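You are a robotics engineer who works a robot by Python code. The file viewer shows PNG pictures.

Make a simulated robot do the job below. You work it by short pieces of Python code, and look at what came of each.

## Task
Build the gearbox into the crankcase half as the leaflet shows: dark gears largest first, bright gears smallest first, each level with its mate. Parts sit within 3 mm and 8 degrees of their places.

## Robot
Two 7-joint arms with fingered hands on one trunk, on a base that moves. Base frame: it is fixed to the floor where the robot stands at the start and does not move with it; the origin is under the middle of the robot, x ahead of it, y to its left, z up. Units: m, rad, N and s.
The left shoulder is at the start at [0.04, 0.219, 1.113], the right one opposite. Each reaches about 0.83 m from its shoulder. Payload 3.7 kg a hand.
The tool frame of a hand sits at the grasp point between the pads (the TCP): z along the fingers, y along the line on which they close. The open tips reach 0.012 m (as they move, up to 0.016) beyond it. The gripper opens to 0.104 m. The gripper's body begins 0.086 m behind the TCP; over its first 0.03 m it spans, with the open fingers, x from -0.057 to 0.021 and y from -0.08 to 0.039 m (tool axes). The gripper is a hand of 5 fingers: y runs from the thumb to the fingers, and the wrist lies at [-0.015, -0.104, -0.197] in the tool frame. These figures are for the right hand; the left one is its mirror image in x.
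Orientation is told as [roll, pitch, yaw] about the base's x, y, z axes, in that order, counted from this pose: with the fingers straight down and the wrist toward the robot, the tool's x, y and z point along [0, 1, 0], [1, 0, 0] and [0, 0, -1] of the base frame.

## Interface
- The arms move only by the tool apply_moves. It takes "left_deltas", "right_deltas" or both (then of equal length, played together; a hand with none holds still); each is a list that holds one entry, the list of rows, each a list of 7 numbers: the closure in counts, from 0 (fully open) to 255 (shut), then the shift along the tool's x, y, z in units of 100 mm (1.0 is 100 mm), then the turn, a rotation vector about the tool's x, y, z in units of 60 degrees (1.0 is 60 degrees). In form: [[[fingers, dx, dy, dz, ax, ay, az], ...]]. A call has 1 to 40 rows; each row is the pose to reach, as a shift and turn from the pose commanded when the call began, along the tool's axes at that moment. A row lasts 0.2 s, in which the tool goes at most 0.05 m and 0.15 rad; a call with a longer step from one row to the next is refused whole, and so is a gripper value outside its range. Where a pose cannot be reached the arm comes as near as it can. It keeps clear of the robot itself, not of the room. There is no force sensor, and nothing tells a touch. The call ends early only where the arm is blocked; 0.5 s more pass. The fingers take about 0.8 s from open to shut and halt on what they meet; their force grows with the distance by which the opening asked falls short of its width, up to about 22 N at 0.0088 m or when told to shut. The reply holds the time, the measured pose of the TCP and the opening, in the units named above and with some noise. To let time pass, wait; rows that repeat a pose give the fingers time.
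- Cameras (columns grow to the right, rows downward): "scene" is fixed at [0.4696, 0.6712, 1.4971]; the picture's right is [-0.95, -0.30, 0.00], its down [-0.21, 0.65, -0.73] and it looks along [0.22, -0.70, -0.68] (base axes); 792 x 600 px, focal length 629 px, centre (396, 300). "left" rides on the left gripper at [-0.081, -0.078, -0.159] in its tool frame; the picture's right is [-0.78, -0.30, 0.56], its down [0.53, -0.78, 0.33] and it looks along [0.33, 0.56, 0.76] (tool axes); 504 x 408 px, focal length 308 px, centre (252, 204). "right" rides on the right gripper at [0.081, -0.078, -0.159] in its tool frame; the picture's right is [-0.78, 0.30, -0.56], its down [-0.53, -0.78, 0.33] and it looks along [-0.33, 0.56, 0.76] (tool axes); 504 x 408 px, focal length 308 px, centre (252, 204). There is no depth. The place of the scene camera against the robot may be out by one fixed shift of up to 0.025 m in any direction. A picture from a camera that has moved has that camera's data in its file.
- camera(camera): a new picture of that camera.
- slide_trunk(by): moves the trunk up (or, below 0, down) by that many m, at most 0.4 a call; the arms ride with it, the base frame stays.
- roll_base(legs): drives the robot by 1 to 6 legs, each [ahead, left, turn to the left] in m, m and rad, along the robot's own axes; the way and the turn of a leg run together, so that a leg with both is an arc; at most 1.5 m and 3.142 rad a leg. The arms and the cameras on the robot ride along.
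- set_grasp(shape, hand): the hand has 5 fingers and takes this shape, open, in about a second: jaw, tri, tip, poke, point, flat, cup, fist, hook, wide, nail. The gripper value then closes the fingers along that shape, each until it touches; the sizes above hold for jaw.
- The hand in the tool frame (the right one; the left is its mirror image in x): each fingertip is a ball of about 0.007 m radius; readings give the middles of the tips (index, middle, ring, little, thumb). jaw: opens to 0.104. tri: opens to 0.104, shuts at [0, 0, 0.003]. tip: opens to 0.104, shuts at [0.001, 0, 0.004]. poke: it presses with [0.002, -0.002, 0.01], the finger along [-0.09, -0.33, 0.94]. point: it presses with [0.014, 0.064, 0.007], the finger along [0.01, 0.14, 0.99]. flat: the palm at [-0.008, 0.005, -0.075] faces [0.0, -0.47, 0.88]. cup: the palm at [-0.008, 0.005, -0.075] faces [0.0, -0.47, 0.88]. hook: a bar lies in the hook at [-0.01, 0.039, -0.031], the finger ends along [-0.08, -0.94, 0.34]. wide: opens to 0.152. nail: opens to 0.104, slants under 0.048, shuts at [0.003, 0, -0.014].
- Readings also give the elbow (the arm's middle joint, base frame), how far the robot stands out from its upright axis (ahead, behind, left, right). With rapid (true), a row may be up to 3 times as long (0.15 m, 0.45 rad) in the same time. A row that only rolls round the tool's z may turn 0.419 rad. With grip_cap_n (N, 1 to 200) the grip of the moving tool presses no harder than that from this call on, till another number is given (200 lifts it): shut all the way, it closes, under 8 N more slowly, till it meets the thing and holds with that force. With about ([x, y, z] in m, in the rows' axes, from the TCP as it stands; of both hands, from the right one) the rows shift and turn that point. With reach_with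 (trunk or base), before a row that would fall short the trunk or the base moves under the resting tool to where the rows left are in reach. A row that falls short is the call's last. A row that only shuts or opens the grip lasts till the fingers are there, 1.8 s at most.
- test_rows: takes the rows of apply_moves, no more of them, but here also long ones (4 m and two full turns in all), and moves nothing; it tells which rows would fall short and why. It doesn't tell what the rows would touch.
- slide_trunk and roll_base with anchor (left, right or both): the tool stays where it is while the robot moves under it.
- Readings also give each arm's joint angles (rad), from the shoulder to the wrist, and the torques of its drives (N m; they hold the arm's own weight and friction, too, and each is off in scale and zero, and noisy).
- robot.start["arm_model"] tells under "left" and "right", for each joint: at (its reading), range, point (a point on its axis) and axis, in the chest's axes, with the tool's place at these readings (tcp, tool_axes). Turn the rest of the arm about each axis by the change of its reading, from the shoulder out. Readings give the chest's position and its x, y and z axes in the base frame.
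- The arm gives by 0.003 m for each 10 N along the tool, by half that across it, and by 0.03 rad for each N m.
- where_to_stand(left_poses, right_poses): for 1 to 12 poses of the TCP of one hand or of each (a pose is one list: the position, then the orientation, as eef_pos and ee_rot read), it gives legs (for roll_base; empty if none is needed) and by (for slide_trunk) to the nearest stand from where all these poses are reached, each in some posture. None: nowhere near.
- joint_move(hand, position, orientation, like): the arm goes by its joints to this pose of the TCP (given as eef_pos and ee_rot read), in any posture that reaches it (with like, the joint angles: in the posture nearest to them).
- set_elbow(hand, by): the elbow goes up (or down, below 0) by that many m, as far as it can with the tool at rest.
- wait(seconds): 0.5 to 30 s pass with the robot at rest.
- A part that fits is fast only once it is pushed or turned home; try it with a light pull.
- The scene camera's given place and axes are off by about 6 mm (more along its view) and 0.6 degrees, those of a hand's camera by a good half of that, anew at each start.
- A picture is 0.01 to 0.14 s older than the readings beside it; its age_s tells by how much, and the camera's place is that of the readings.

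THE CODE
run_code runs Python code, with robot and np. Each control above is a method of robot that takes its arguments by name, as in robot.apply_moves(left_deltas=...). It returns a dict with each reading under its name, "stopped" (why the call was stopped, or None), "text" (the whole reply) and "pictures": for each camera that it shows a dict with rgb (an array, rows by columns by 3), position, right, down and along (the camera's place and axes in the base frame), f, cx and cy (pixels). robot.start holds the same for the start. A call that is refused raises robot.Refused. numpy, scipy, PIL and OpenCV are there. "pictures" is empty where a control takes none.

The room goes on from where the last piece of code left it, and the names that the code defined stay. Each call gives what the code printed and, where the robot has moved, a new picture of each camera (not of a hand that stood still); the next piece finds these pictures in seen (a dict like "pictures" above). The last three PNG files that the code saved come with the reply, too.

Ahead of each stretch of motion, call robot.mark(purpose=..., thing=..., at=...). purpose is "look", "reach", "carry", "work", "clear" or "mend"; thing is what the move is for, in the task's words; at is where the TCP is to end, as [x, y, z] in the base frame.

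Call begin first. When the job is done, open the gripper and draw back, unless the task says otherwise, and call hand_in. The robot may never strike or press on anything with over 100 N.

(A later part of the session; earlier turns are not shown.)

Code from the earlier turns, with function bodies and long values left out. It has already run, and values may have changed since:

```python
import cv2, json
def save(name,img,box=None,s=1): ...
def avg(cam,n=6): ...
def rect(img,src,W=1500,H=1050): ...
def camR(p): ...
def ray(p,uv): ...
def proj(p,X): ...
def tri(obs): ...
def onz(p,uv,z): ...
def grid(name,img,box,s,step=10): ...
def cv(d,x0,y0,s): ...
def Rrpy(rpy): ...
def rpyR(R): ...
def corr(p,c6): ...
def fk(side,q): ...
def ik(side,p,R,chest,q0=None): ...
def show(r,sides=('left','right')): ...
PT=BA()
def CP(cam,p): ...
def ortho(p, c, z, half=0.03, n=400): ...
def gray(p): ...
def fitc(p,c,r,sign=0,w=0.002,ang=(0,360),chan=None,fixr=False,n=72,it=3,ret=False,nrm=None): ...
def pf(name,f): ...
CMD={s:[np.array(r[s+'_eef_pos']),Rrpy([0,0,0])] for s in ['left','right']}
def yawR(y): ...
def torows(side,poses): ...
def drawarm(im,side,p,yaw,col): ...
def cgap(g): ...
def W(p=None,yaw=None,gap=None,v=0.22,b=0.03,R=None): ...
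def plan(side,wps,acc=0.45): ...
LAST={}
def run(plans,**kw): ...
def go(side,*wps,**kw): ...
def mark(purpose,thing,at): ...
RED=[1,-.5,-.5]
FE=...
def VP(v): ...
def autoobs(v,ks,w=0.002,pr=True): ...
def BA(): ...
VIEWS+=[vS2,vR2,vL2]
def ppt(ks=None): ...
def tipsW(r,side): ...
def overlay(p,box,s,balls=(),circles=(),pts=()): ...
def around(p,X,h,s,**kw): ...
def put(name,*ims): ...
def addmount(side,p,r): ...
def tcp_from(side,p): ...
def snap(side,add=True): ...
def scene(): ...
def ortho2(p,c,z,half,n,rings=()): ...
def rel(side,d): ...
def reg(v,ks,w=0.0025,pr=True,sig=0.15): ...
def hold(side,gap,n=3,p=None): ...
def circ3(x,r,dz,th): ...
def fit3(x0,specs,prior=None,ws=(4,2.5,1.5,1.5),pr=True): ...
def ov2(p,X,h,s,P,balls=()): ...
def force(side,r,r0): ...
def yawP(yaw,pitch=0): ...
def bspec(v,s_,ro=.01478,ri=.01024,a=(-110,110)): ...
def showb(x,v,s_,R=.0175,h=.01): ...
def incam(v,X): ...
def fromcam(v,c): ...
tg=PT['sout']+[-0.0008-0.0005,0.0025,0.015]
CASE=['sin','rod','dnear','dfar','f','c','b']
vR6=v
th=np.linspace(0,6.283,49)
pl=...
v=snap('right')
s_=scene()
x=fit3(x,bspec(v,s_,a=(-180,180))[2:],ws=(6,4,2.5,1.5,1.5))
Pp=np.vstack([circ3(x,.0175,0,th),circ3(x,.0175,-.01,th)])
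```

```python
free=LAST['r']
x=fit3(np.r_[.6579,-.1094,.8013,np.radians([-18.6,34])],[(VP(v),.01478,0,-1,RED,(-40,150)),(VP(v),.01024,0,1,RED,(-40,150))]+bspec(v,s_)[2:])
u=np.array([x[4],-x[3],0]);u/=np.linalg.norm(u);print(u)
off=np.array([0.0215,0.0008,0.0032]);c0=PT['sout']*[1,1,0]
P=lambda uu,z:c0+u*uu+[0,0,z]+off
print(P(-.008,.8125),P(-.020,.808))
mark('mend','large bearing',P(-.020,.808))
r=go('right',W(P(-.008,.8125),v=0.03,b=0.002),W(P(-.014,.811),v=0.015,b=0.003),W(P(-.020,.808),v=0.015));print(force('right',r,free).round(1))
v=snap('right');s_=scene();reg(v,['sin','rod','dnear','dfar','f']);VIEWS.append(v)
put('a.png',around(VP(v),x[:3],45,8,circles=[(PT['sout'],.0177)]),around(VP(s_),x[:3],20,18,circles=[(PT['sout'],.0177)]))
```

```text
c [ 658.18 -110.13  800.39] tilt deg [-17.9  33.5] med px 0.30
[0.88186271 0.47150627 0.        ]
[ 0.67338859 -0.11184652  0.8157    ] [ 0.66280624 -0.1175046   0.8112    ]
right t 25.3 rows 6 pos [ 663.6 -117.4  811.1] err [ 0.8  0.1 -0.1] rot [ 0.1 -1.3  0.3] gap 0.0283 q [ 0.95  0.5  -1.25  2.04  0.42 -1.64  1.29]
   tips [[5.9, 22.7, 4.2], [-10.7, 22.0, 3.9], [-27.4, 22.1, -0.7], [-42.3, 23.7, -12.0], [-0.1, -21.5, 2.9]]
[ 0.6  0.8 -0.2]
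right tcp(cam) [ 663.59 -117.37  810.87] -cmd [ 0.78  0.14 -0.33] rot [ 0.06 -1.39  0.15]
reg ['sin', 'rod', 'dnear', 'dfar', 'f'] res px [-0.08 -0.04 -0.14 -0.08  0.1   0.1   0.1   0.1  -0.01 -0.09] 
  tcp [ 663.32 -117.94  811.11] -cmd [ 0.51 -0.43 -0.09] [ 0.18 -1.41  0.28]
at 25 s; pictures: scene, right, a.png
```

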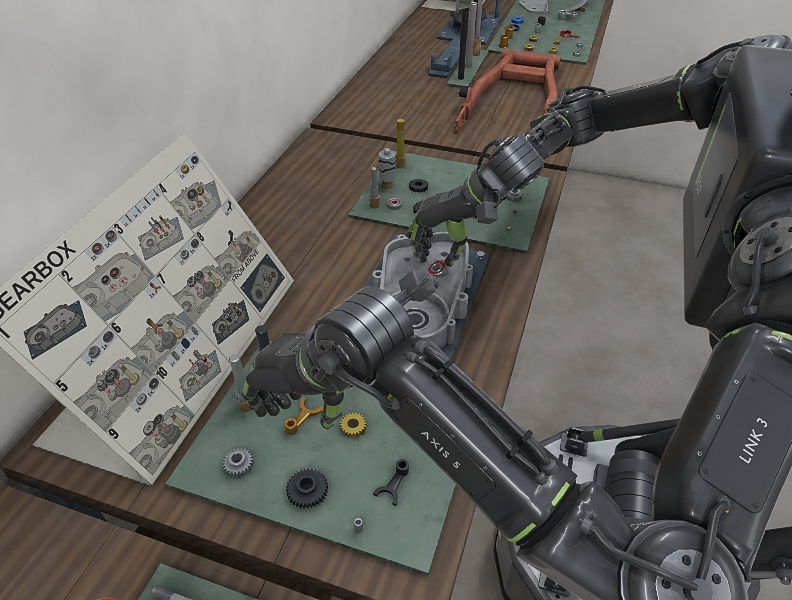

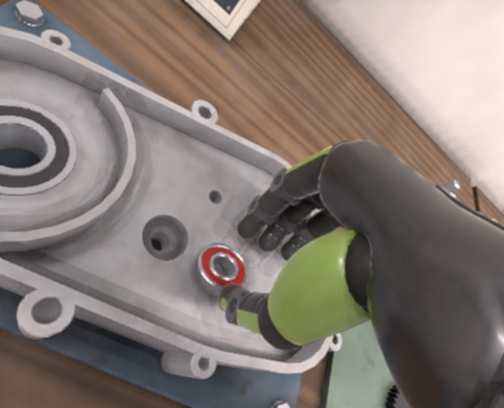

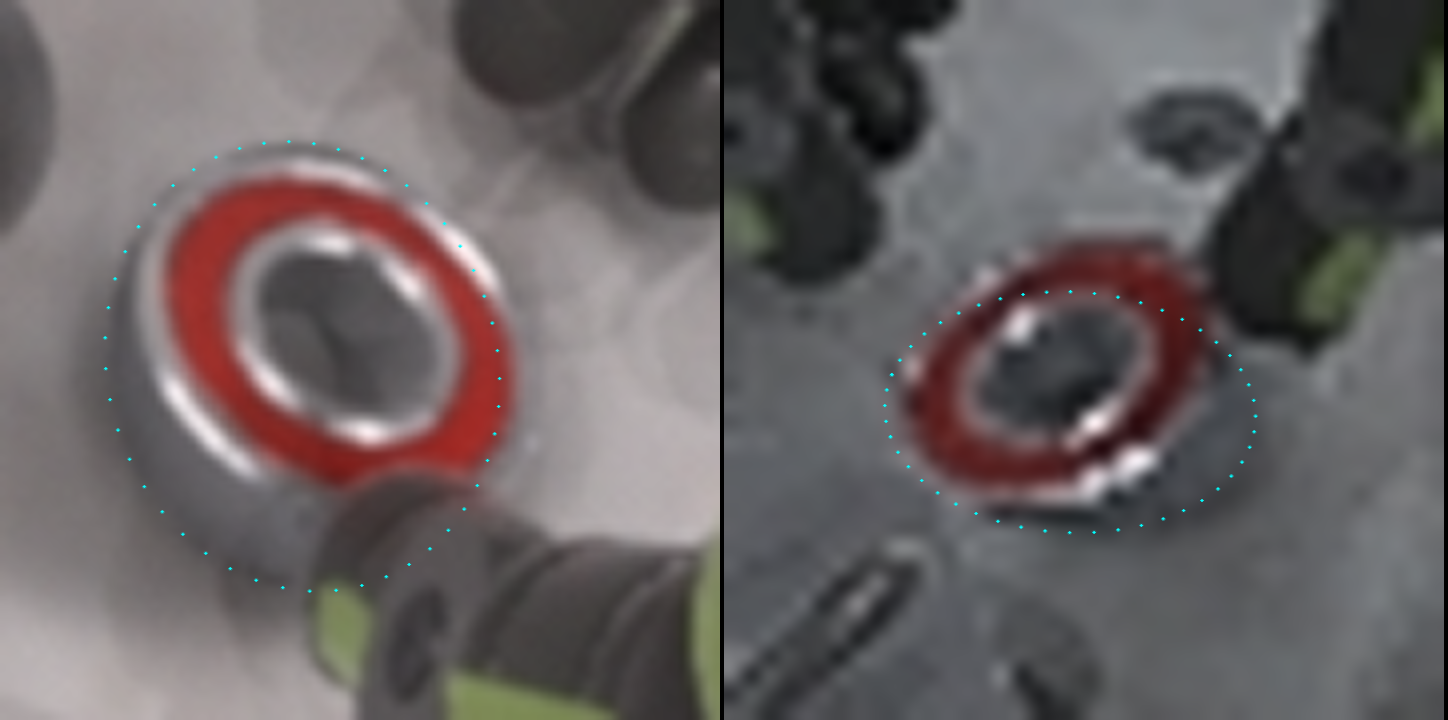

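```python
x=fit3(np.r_[.6600,-.1094,.799,np.radians([-8,20])],bspec(v,s_,a=(-150,150)),ws=(6,4,2.5,1.5,1.5))
Pp=np.vstack([circ3(x,.0175,0,th),circ3(x,.0175,-.01,th)])
put('a.png',ov2(VP(v),x[:3],45,8,Pp,tipsW(LAST['r'],'right')),ov2(VP(s_),x[:3],20,18,Pp))
BA();ppt(['sout','sin','rod','mR1','b_small','D1'])
for vv in [VIEWS[1],vR6,VIEWS[-2],v]: pf('sin',fitc(VP(vv),PT['sin'],.0142,1,.001))
pf('sout',fitc(VP(VIEWS[1]),PT['sout'],.0175,1,.001))
put('b.png',*[ortho2(VP(v),PT['sin'],PT['sin'][2]-dz,.02,400,[.0142,.006]) for dz in (0,.008,.010)])
```

```text
c [ 660.26 -108.45  799.45] tilt deg [-10.7  21.2] med px 0.25
rms 0.50 {'scene': [-8.6, 15.2, -19.5, -4.3, -6.6, 0.3], 'left': [-1.8, -1.3, -1.5, 4.0, 1.1, 1.5], 'right': [-0.2, 0.8, 2.7, -1.1, -2.0, 1.1]}
dp rms [0.35 0.28 0.37 0.77 0.87 0.57]
sout [ 657.8 -108.   793.7]; sin [658.7 -68.  793.8]; rod [702.5 -85.  793.8]; mR1 [ 875.3 -243.3  771.2]; b_small [ 796.3 -297.1  780.9]; D1 [ 630.8 -332.8  780.5]
sin [658.7  -67.99 793.79] d=27.93 e=0.12
sin [658.69 -68.   793.79] d=27.75 e=0.04
sin [658.67 -68.07 793.79] d=27.76 e=0.08
sin [658.67 -68.01 793.79] d=27.82 e=0.06
sout [ 657.74 -107.94  793.7 ] d=34.98 e=0.12
at 25 s; pictures: a.png, b.png
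```

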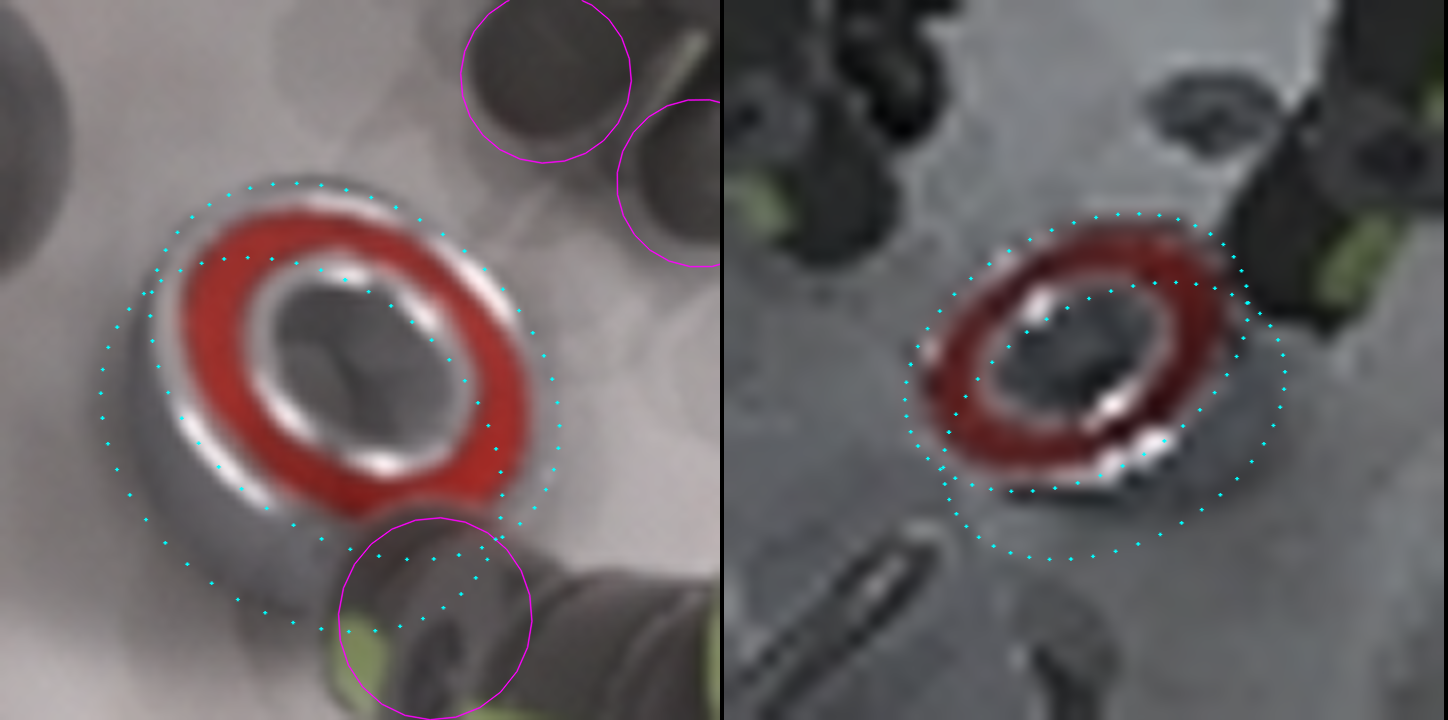

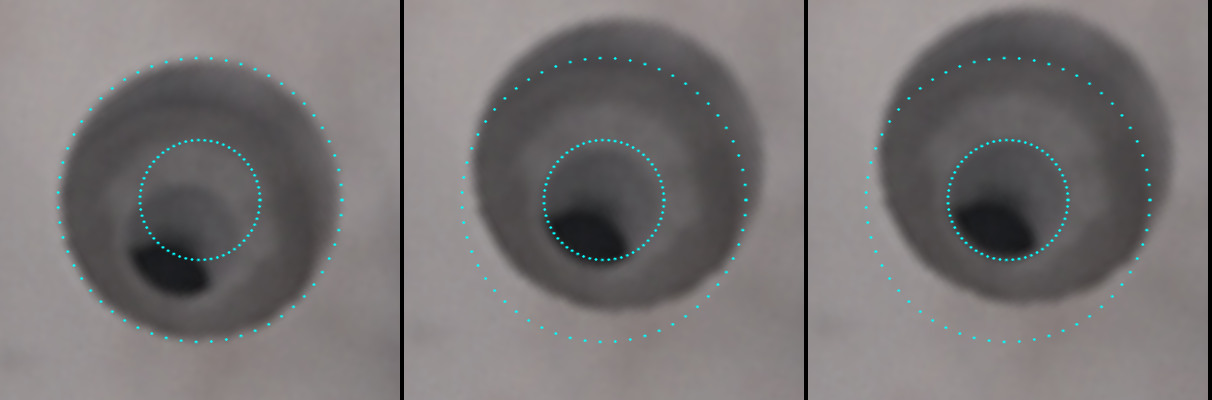

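```python
reg(v,['sin','rod','dnear','dfar','f'])
x=fit3(x,bspec(v,s_,a=(-150,150)))
u=np.array([x[4],-x[3],0]);u/=np.linalg.norm(u)
fl=PT['sout'][2];off=np.array([0.0215,0.0002,0.0034]);c0=PT['sout']*[1,1,1]
P=lambda uu,z:c0+u*uu+[0,0,z]+off
print(CMD['right'][0],P(-.019,.0135),P(-.014,.019))
mark('mend','large bearing',P(-.014,.009))
r=go('right',W(P(-.020,.0195),v=0.03,b=0.002),W(P(-.014,.0195),v=0.03,b=0.002),W(P(-.0138,.009),v=0.012));print(force('right',r,free).round(1))
v=snap('right');s_=scene();reg(v,['sin','rod','dnear','dfar','f']);VIEWS.append(v)
put('a.png',around(VP(v),x[:3],45,8,circles=[(PT['sout'],.0177)]),around(VP(s_),x[:3],20,18,circles=[(PT['sout'],.0177)]))
```

```text
reg ['sin', 'rod', 'dnear', 'dfar', 'f'] res px [ 0.03 -0.    0.01 -0.    0.   -0.04  0.04  0.09 -0.09 -0.01] 
  tcp [ 663.57 -116.89  810.78] -cmd [ 0.76  0.61 -0.42] [ 0.08 -1.36  0.2 ]
c [ 659.02 -107.44  799.  ] tilt deg [-10.7  21.2] med px 0.25
[ 0.66280624 -0.1175046   0.8112    ] [ 0.66229563 -0.11634372  0.81059619] [ 0.66675863 -0.11408947  0.81609619]
right t 26.8 rows 6 pos [ 666.  -114.2  810.8] err [-0.9 -0.2  4.7] rot [ 0.2 -1.3  0.4] gap 0.0299 q [ 0.95  0.49 -1.24  2.02  0.42 -1.62  1.28]
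   tips [[5.9, 22.7, 4.2], [-10.7, 22.0, 3.9], [-27.4, 22.1, -0.7], [-42.3, 23.7, -12.0], [-1.1, -21.7, 2.0]]
[-0.4  0.4  7.8]
right tcp(cam) [ 667.21 -113.74  810.51] -cmd [0.28 0.26 4.41] rot [ 0.28 -1.28  0.26]
reg ['sin', 'rod', 'dnear', 'dfar', 'f'] res px [-0.04  0.02  0.03 -0.07 -0.02  0.05 -0.07 -0.12  0.09  0.06] 
  tcp [ 667.46 -113.4   810.58] -cmd [0.52 0.6  4.49] [ 0.26 -1.32  0.29]
at 27 s; pictures: scene, right, a.png
```

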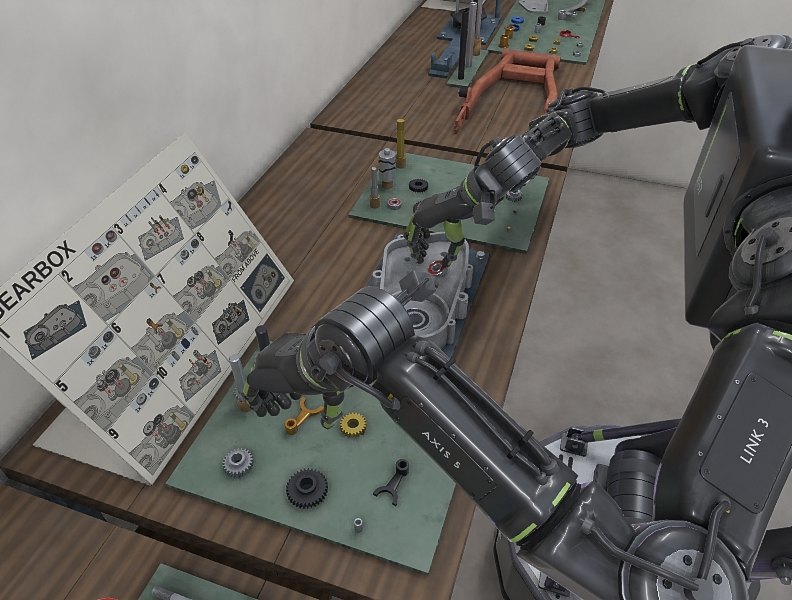

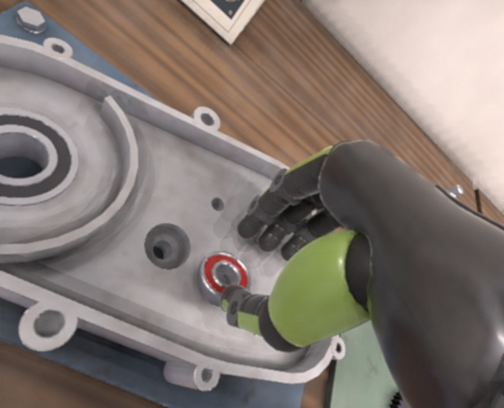

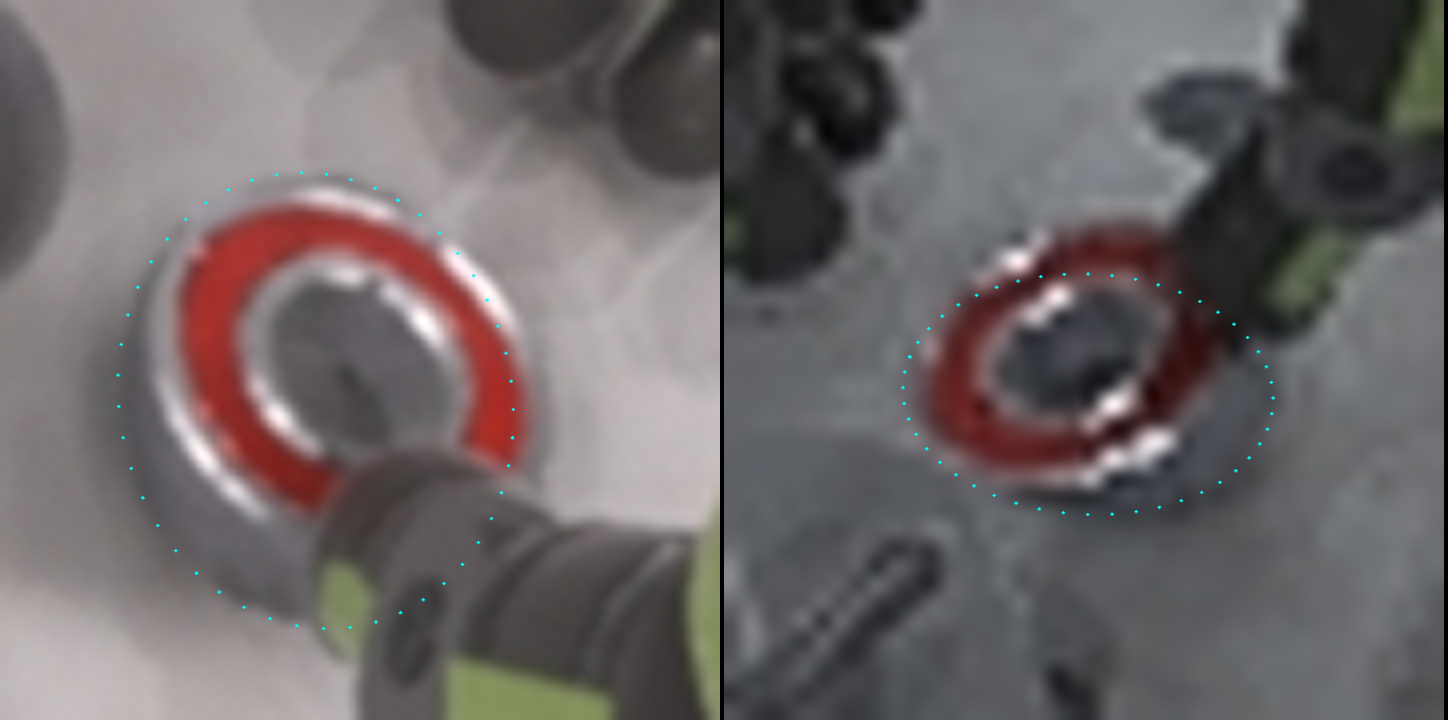

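```python
x=fit3(x,bspec(v,s_,a=(-110,160)))
def corners(x,c0,R=.0175,h=.01):
    u=np.array([x[4],-x[3],0]);u/=np.linalg.norm(u);a=np.arctan2(u[1],u[0]);w=np.array([-u[1],u[0],0])
    for dz in (0,-h):
        Q=circ3(x,R,dz,np.array([a,a+np.pi]))-c0;print(np.round(np.c_[Q@u,Q@w,Q[:,2]]*1000,1).tolist())
    print('tilt',np.degrees(np.hypot(x[3],x[4])).round(1))
corners(x,PT['sout'])
Pp=np.vstack([circ3(x,.0175,0,th),circ3(x,.0175,-.01,th)])
put('a.png',ov2(VP(v),x[:3],35,10,Pp,tipsW(LAST['r'],'right')),ov2(VP(s_),x[:3],20,18,Pp))
vv=VIEWS[1]
put('b.png',*[ortho2(VP(vv),PT['sout'],PT['sout'][2]-dz,.025,400,[.0175,.0075]) for dz in (0,.008,.010,.012)])
```

```text
c [ 658.79 -107.46  798.94] tilt deg [-9.4 18.8] med px 0.24
[[17.5, 0.0, -1.0], [-15.2, 0.0, 11.5]]
[[13.9, 0.0, -10.4], [-18.8, 0.0, 2.2]]
tilt 21.0
at 27 s; pictures: a.png, b.png
```

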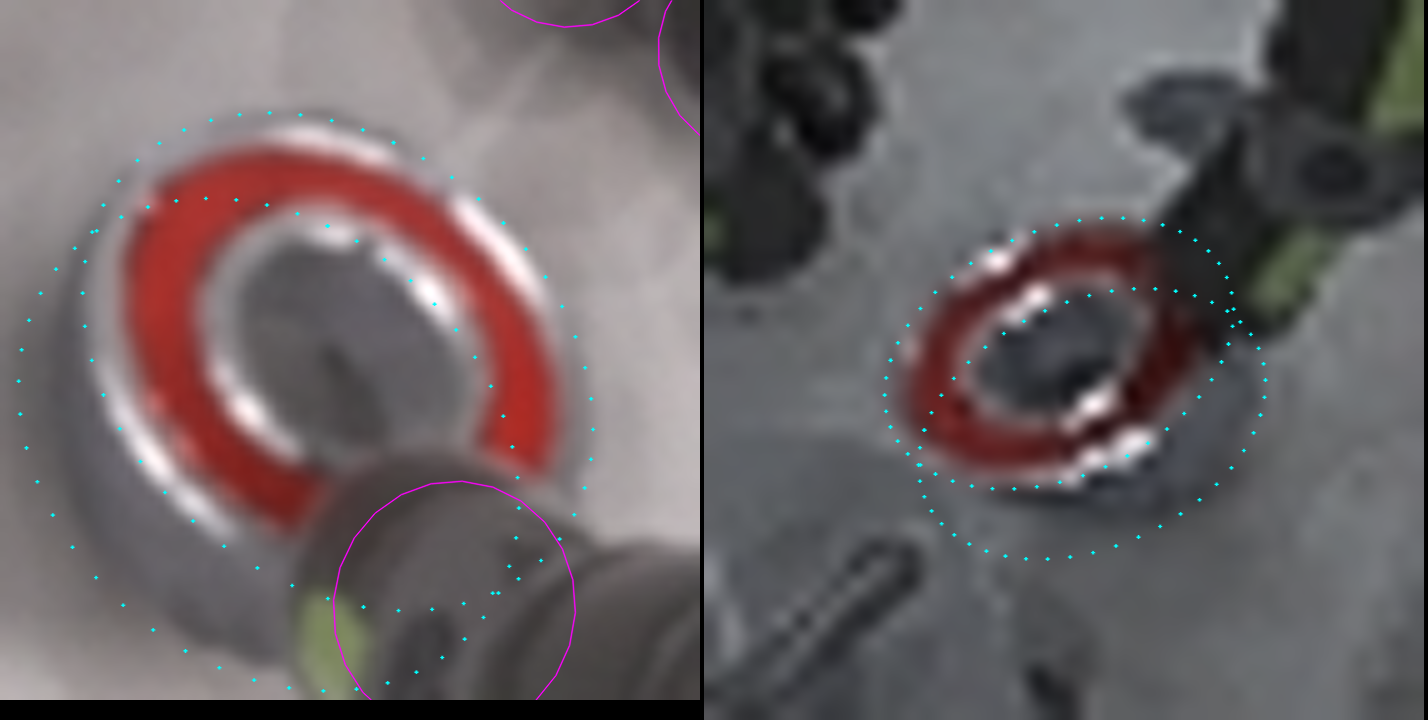

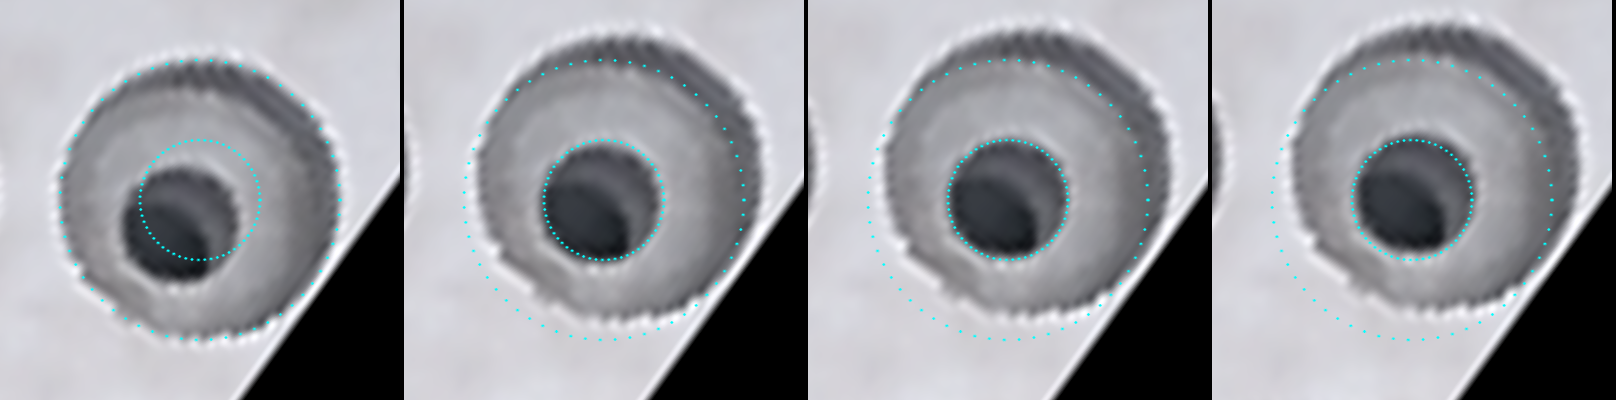

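```python
r=go('right',W(rel('right',u*0.0045+[0,0,0.0005]),v=0.008));print(force('right',r,free).round(1))
v=snap('right');s_=scene();reg(v,['sin','rod','dnear','dfar','f'])
x=fit3(x,bspec(v,s_,a=(-90,160)),ws=(6,4,2.5,1.5,1.5));corners(x,PT['sout'])
Pp=np.vstack([circ3(x,.0175,0,th)])
put('a.png',ov2(VP(v),x[:3],35,10,Pp,tipsW(LAST['r'],'right')),ov2(VP(s_),x[:3],20,18,Pp))
```

```text
right t 27.9 rows 3 pos [ 671.  -111.4  812.5] err [0.  0.6 5.9] rot [ 0.2 -1.2  0.4] gap 0.0263 q [ 0.96  0.48 -1.24  2.    0.43 -1.62  1.27]
   tips [[5.9, 22.7, 4.2], [-10.7, 22.0, 3.9], [-27.4, 22.1, -0.7], [-42.3, 23.7, -12.0], [-1.9, -24.1, 4.3]]
[-1.8 -0.9  9.6]
right tcp(cam) [ 670.83 -110.87  812.55] -cmd [-0.13  1.1   5.95] rot [ 0.21 -1.17  0.34]
reg ['sin', 'rod', 'dnear', 'dfar', 'f'] res px [-0.06 -0.02 -0.08 -0.08  0.02  0.07  0.01 -0.03  0.08  0.02] 
  tcp [ 671.02 -111.2   812.02] -cmd [0.07 0.78 5.42] [ 0.22 -1.18  0.34]
c [ 658.88 -107.43  798.97] tilt deg [-9.2 19.2] med px 0.25
[[17.5, 0.0, -1.1], [-15.1, 0.0, 11.6]]
[[13.9, 0.0, -10.4], [-18.7, 0.0, 2.3]]
tilt 21.3
at 28 s; pictures: scene, right, a.png
```

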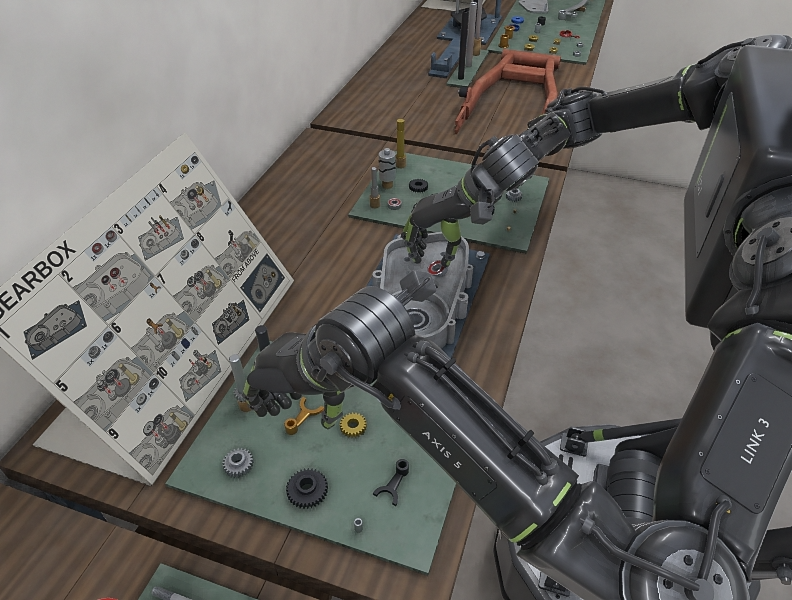

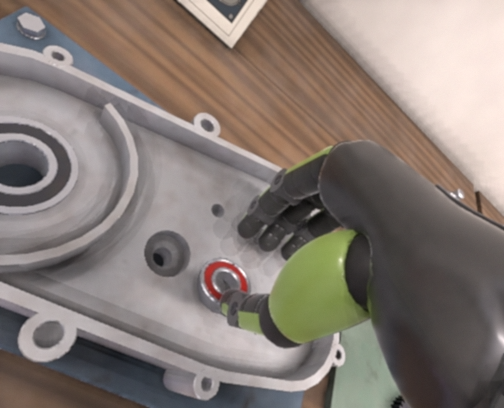

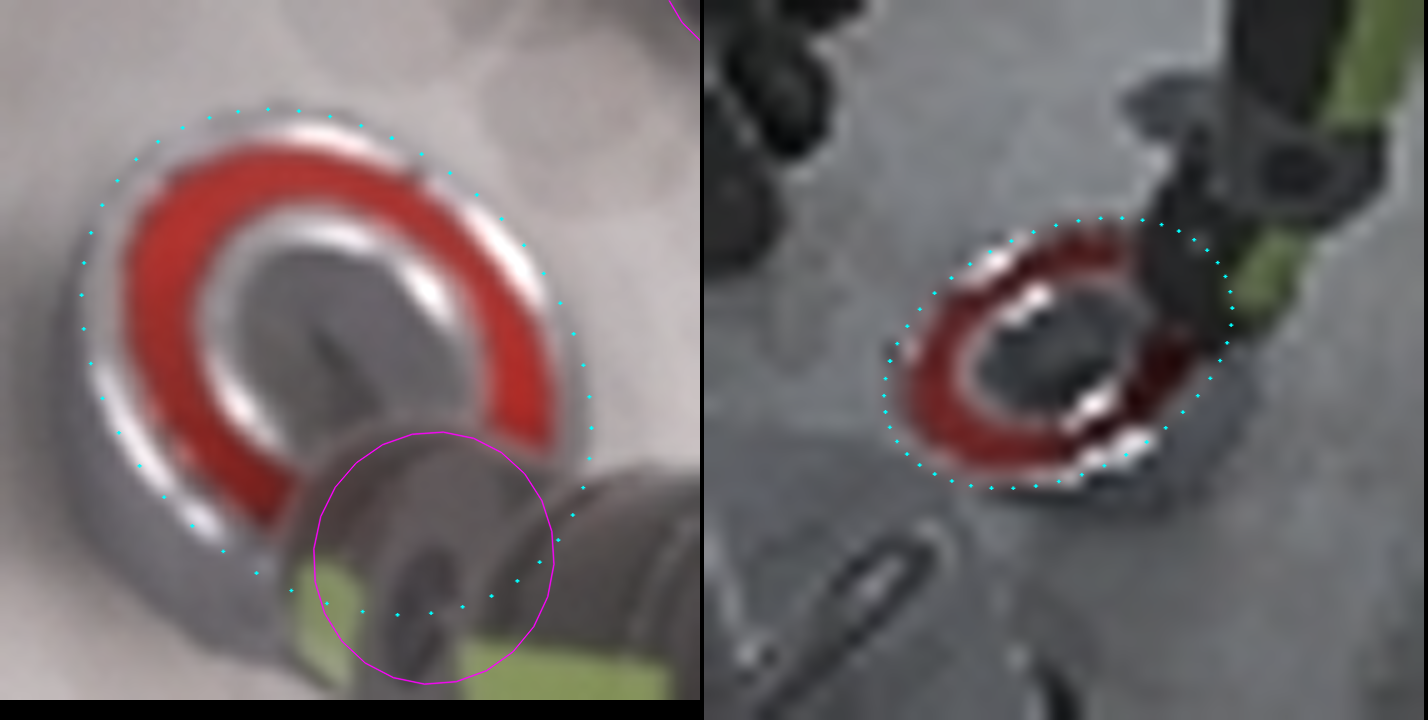

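```python
def topmap(p,c,z,half,n=900,step=0.02):
    im=ortho(p,c,z,half,n)
    for g in np.arange(np.ceil((c[0]-half)/step),(c[0]+half)/step)*step:
        Y=int((c[0]-g+half)/2/half*n);cv2.line(im,(0,Y),(n,Y),(255,255,0),1);cv2.putText(im,'%d'%round(g*1000),(2,Y-2),0,.45,(255,0,0),1)
    for g in np.arange(np.ceil((c[1]-half)/step),(c[1]+half)/step)*step:
        X=int((c[1]-g+half)/2/half*n);cv2.line(im,(X,0),(X,n),(255,255,0),1);cv2.putText(im,'%d'%round(g*1000),(X+2,14),0,.45,(255,0,0),1)
    return im
put('a.png',topmap(VP(VIEWS[2]),[.67,-.1],PT['dnear'][2],.105,1000))
ppt(['sout','sin','kick','rod','drum','dnear','dfar','c'])
```

```text
sout [ 657.8 -108.   793.7]; sin [658.7 -68.  793.8]; kick [ 656.9 -153.   793.7]; rod [702.5 -85.  793.8]; drum [ 715.6 -119.3  793.9]; dnear [598.2 -36.6 811.4]; dfar [744.1 -47.8 811.5]; c [ 603.4 -110.6  811.6]
at 28 s; pictures: a.png
```

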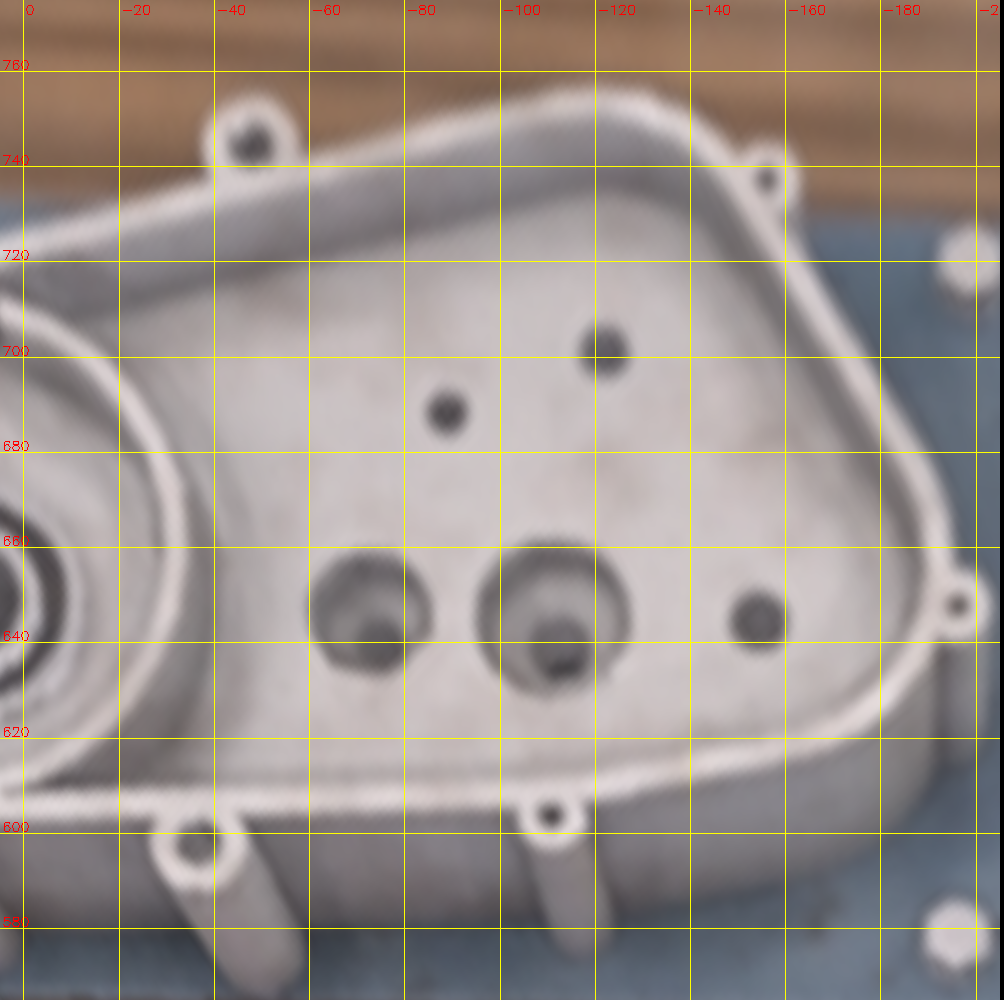

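```python
Rm=yawP(25,0);thumb=np.array([0,-0.0332,0.0032])
P=lambda uu,z:c0+u*uu+[0,0,z]-Rm@thumb
mark('mend','large bearing',P(.002,.013))
r=go('right',W(rel('right',[-0.002,-0.001,0.012]),v=0.04,b=0.004),W(P(.002,.021),R=Rm,gap=0.05,v=0.12,b=0.004),W(P(.002,.013),v=0.03));free=r
v=snap('right');s_=scene();reg(v,['sin','rod','dnear','dfar'])
def tipsV(v): return v['t2']+np.array(v['r'][v['cam']+'_fingertips'])@v['R2'].T
tr=tipsV(v);print((tr[4]-c0)@u,tr[4]-c0)
put('a.png',around(VP(v),x[:3],50,7,balls=tr),around(VP(s_),x[:3],35,10,balls=tr))
```

```text
right t 30.0 rows 9 pos [690.6 -93.8 810.1] err [ 1.  -0.8  0.2] rot [-0.1  0.  24.8] gap 0.0489 q [ 1.02  0.53 -1.25  1.9   0.65 -1.29  0.85]
   tips [[6.8, 31.7, 3.8], [-11.5, 32.2, 4.2], [-27.2, 33.6, 0.1], [-42.5, 34.7, -11.7], [0.8, -32.6, 2.9]]
right tcp(cam) [690.47 -93.82 809.39] -cmd [ 0.84 -0.77 -0.51] rot [-0.11  0.05 24.74]
reg ['sin', 'rod', 'dnear', 'dfar'] res px [ 0.05 -0.05  0.05 -0.11 -0.05  0.   -0.03  0.13] 
  tcp [691.13 -92.3  809.92] -cmd [1.5  0.75 0.02] [-7.000e-02 -2.000e-02  2.477e+01]
0.004305802540775161 [0.00343643 0.00274692 0.01331144]
at 30 s; pictures: scene, right, a.png
```

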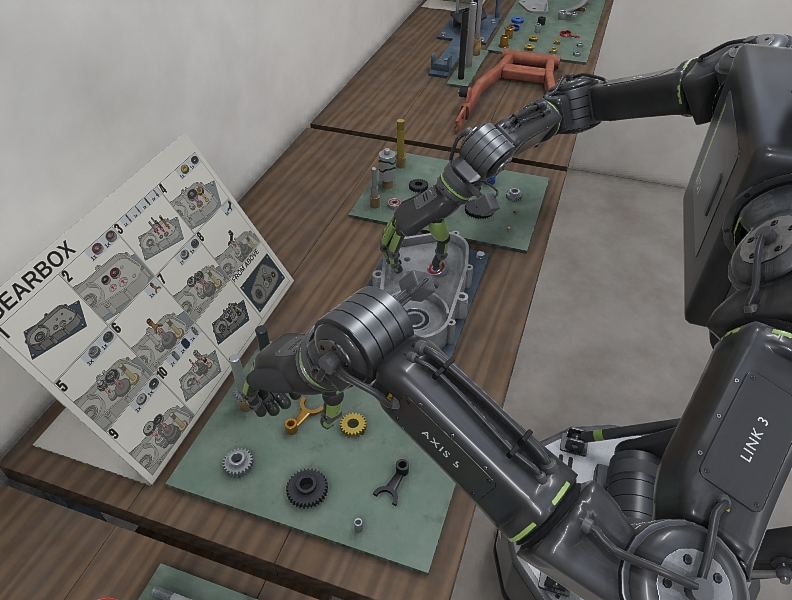

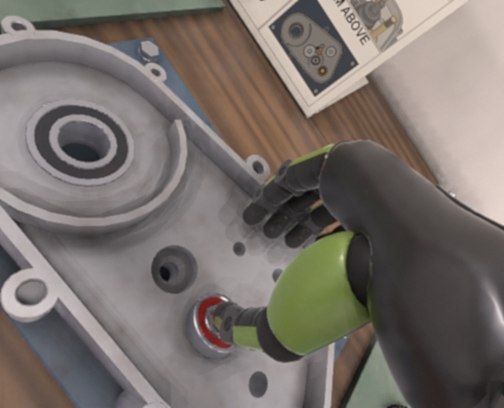

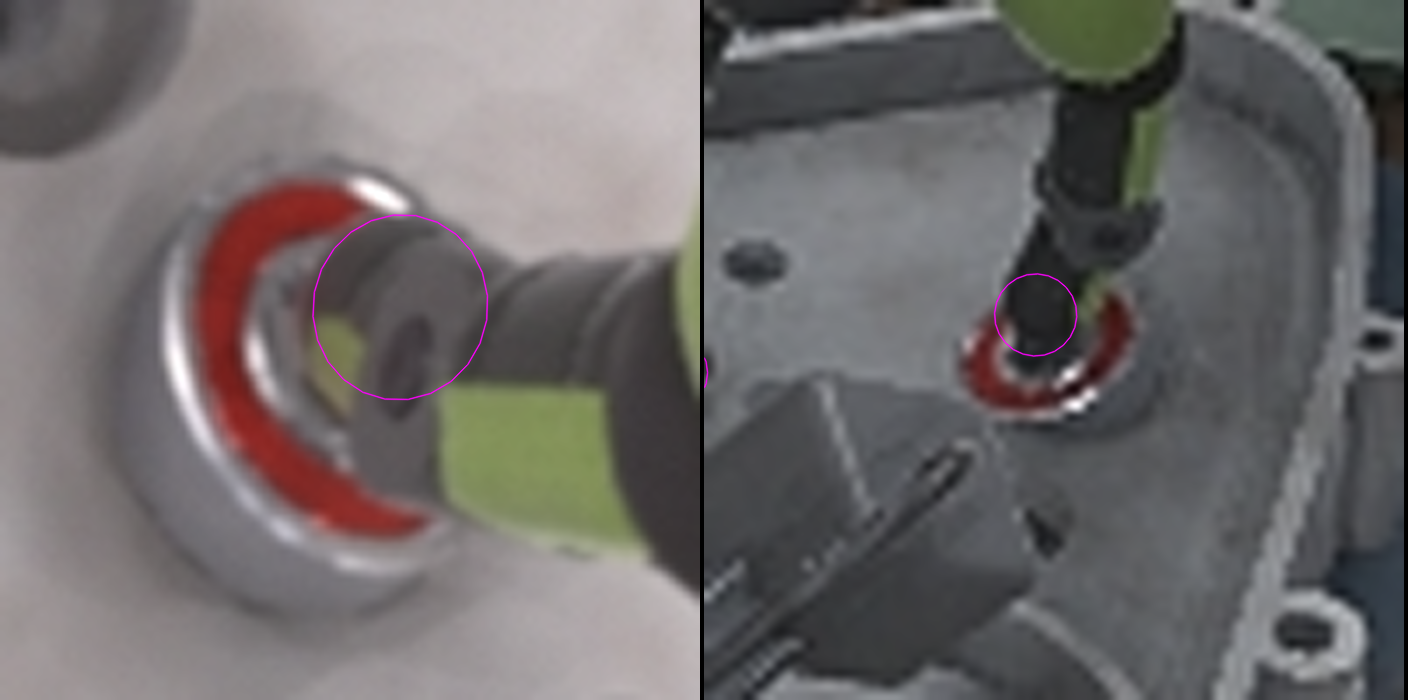

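```python
VIEWS.append(v)
w_=np.array([-u[1],u[0],0]);p0=CMD['right'][0].copy()
p1=p0-u*0.002-w_*0.0008+[0,0,-0.007];p2=p1-u*0.012+[0,0,0.0012]
mark('mend','large bearing',p2)
r=go('right',W(p1,v=0.02,b=0.001),W(p2,v=0.015));print(force('right',r,free).round(1))
v=snap('right');s_=scene();reg(v,['sin','rod','dnear','dfar'])
tr=tipsV(v);print((tr[4]-c0)@u,tr[4]-c0)
put('a.png',around(VP(v),x[:3],50,7,balls=tr,circles=[(PT['sout'],.0177)]),around(VP(s_),x[:3],35,10,balls=tr,circles=[(PT['sout'],.0177)]))
```

```text
right t 31.6 rows 6 pos [ 676.9 -101.1  804.2] err [-0.6 -1.   0.1] rot [-0.1  0.  24.8] gap 0.0504 q [ 0.99  0.56 -1.25  1.94  0.63 -1.29  0.87]
   tips [[6.8, 31.7, 3.8], [-11.5, 32.2, 4.2], [-27.2, 33.6, 0.1], [-42.5, 34.7, -11.7], [0.8, -32.6, 2.9]]
[1.5 1.2 2.2]
right tcp(cam) [ 678.55 -101.55  804.78] -cmd [ 1.06 -1.48  0.68] rot [-2.00e-02  6.00e-02  2.47e+01]
reg ['sin', 'rod', 'dnear', 'dfar'] res px [-0.07  0.09  0.66 -0.27 -0.03 -0.06 -0.2   0.19] 
  tcp [678.94 -99.96 804.82] -cmd [1.45 0.11 0.72] [-0.    0.09 24.73]
-0.010024814468520443 [-0.00875878 -0.0048946   0.00827403]
at 32 s; pictures: scene, right, a.png
```

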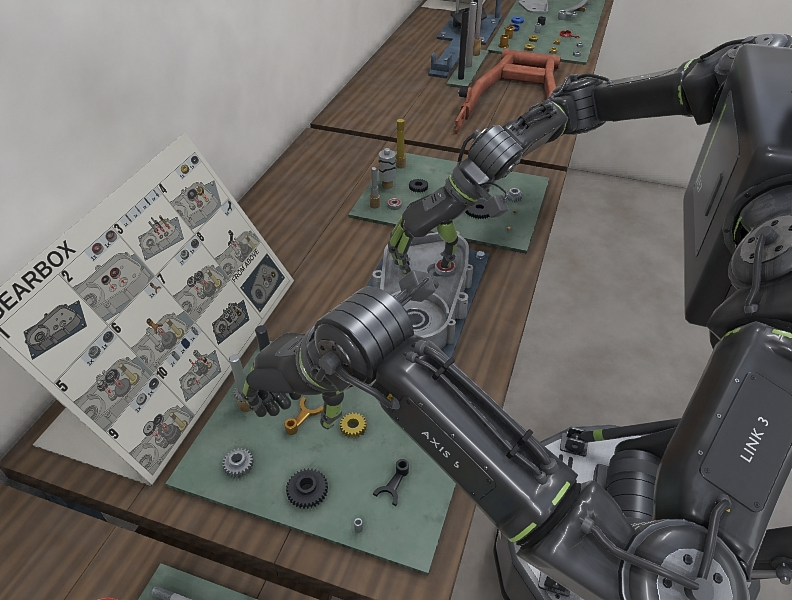

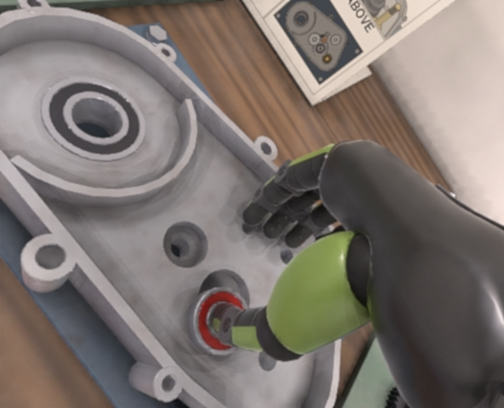

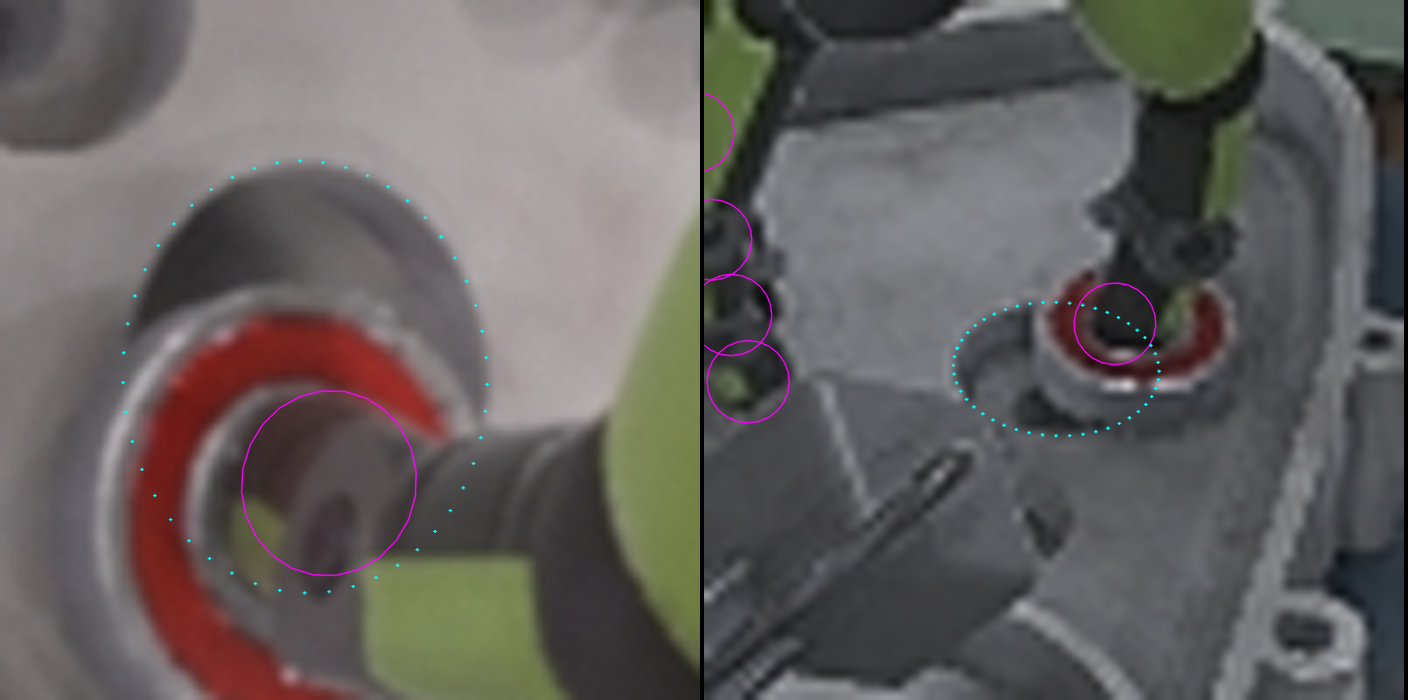

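```python
reg(v,['sin','dnear','dfar','f','c']);VIEWS.append(v)
x=fit3(np.r_[c0-u*0.013+[0,0,.01],0,0],bspec(v,s_,a=(20,200)),ws=(5,3,1.5,1.5));print((x[:3]-c0)@u,(x[:3]-c0)@w_,x[2]-c0[2])
pf('flat',fitc(VP(v),np.r_[x[:2],c0[2]+.01],.01478,-1,.001,chan=RED,ang=(0,200),fixr=True))
pf('seat',fitc(VP(v),c0,.0175,1,.001,ang=(-50,80),fixr=True))
```

```text
reg ['sin', 'dnear', 'dfar', 'f', 'c'] res px [ 0.08  0.08 -0.28  0.    0.1  -0.02  0.    0.15  0.08 -0.19] 
  tcp [679.11 -99.93 804.33] -cmd [1.61 0.14 0.23] [-0.09  0.09 24.72]
c [ 644.57 -111.89  804.58] tilt deg [-2.3  2.6] med px 0.21
-0.013537731700083403 0.002450159738238513 0.010887378024053485
flat [ 644.97 -112.2   803.7 ] d=29.56 e=0.16
seat [ 657.71 -108.03  793.7 ] d=35.00 e=0.08
at 32 s; pictures: none, as the robot has not moved
```

```python
d_=(c0[:2]-np.array([.645,-.1122]));d_=np.r_[d_/np.linalg.norm(d_),0]
p1=CMD['right'][0]+d_*0.006
bx=np.array([.645,-.1122,0])+d_*0.005
Rm=yawP(20,-1.5);inh=np.array([-0.0022,0.0007,0])
tg=np.r_[(bx-Rm@inh)[:2]-[0.001,0],0.822]
mark('mend','large bearing',tg)
r=go('right',W(p1,v=0.015,b=0.0005),W(p1+[-0.002,-0.001,0.018],v=0.04,b=0.005),W(tg,R=Rm,gap=0.044,v=0.08));free=r
v=snap('right');s_=scene();reg(v,['sin','rod','dnear','dfar','f']);VIEWS.append(v)
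f=fitc(VP(v),np.r_[bx[:2],c0[2]+.01],.01478,-1,.003,chan=RED,ang=(-40,190),fixr=True);pf('flat',f)
put('a.png',around(VP(v),x[:3],50,7,circles=[(PT['sout'],.0177),(f[0],.0175)]),around(VP(s_),x[:3],35,10,circles=[(f[0],.0175)]))
```

```text
right t 34.0 rows 8 pos [ 648.6 -109.4  821.9] err [ 1.3 -0.6 -0.1] rot [-0.3 -1.5 19.8] gap 0.0437 q [ 0.98  0.6  -1.26  2.11  0.56 -1.42  1.02]
   tips [[5.7, 29.7, 3.5], [-11.0, 28.8, 3.7], [-26.9, 29.4, 0.0], [-43.6, 32.0, -11.7], [0.4, -29.4, 3.0]]
right tcp(cam) [ 649.81 -109.19  821.79] -cmd [ 2.47 -0.39 -0.21] rot [-0.28 -1.62 19.79]
reg ['sin', 'rod', 'dnear', 'dfar', 'f'] res px [-0.01 -0.1   0.21  0.39 -0.02 -0.08 -0.11 -0.08 -0.06  0.04] 
  tcp [ 649.55 -108.81  821.77] -cmd [ 2.22 -0.01 -0.23] [-0.31 -1.53 19.77]
flat [ 648.51 -111.75  803.7 ] d=29.56 e=0.09
at 34 s; pictures: scene, right, a.png
```

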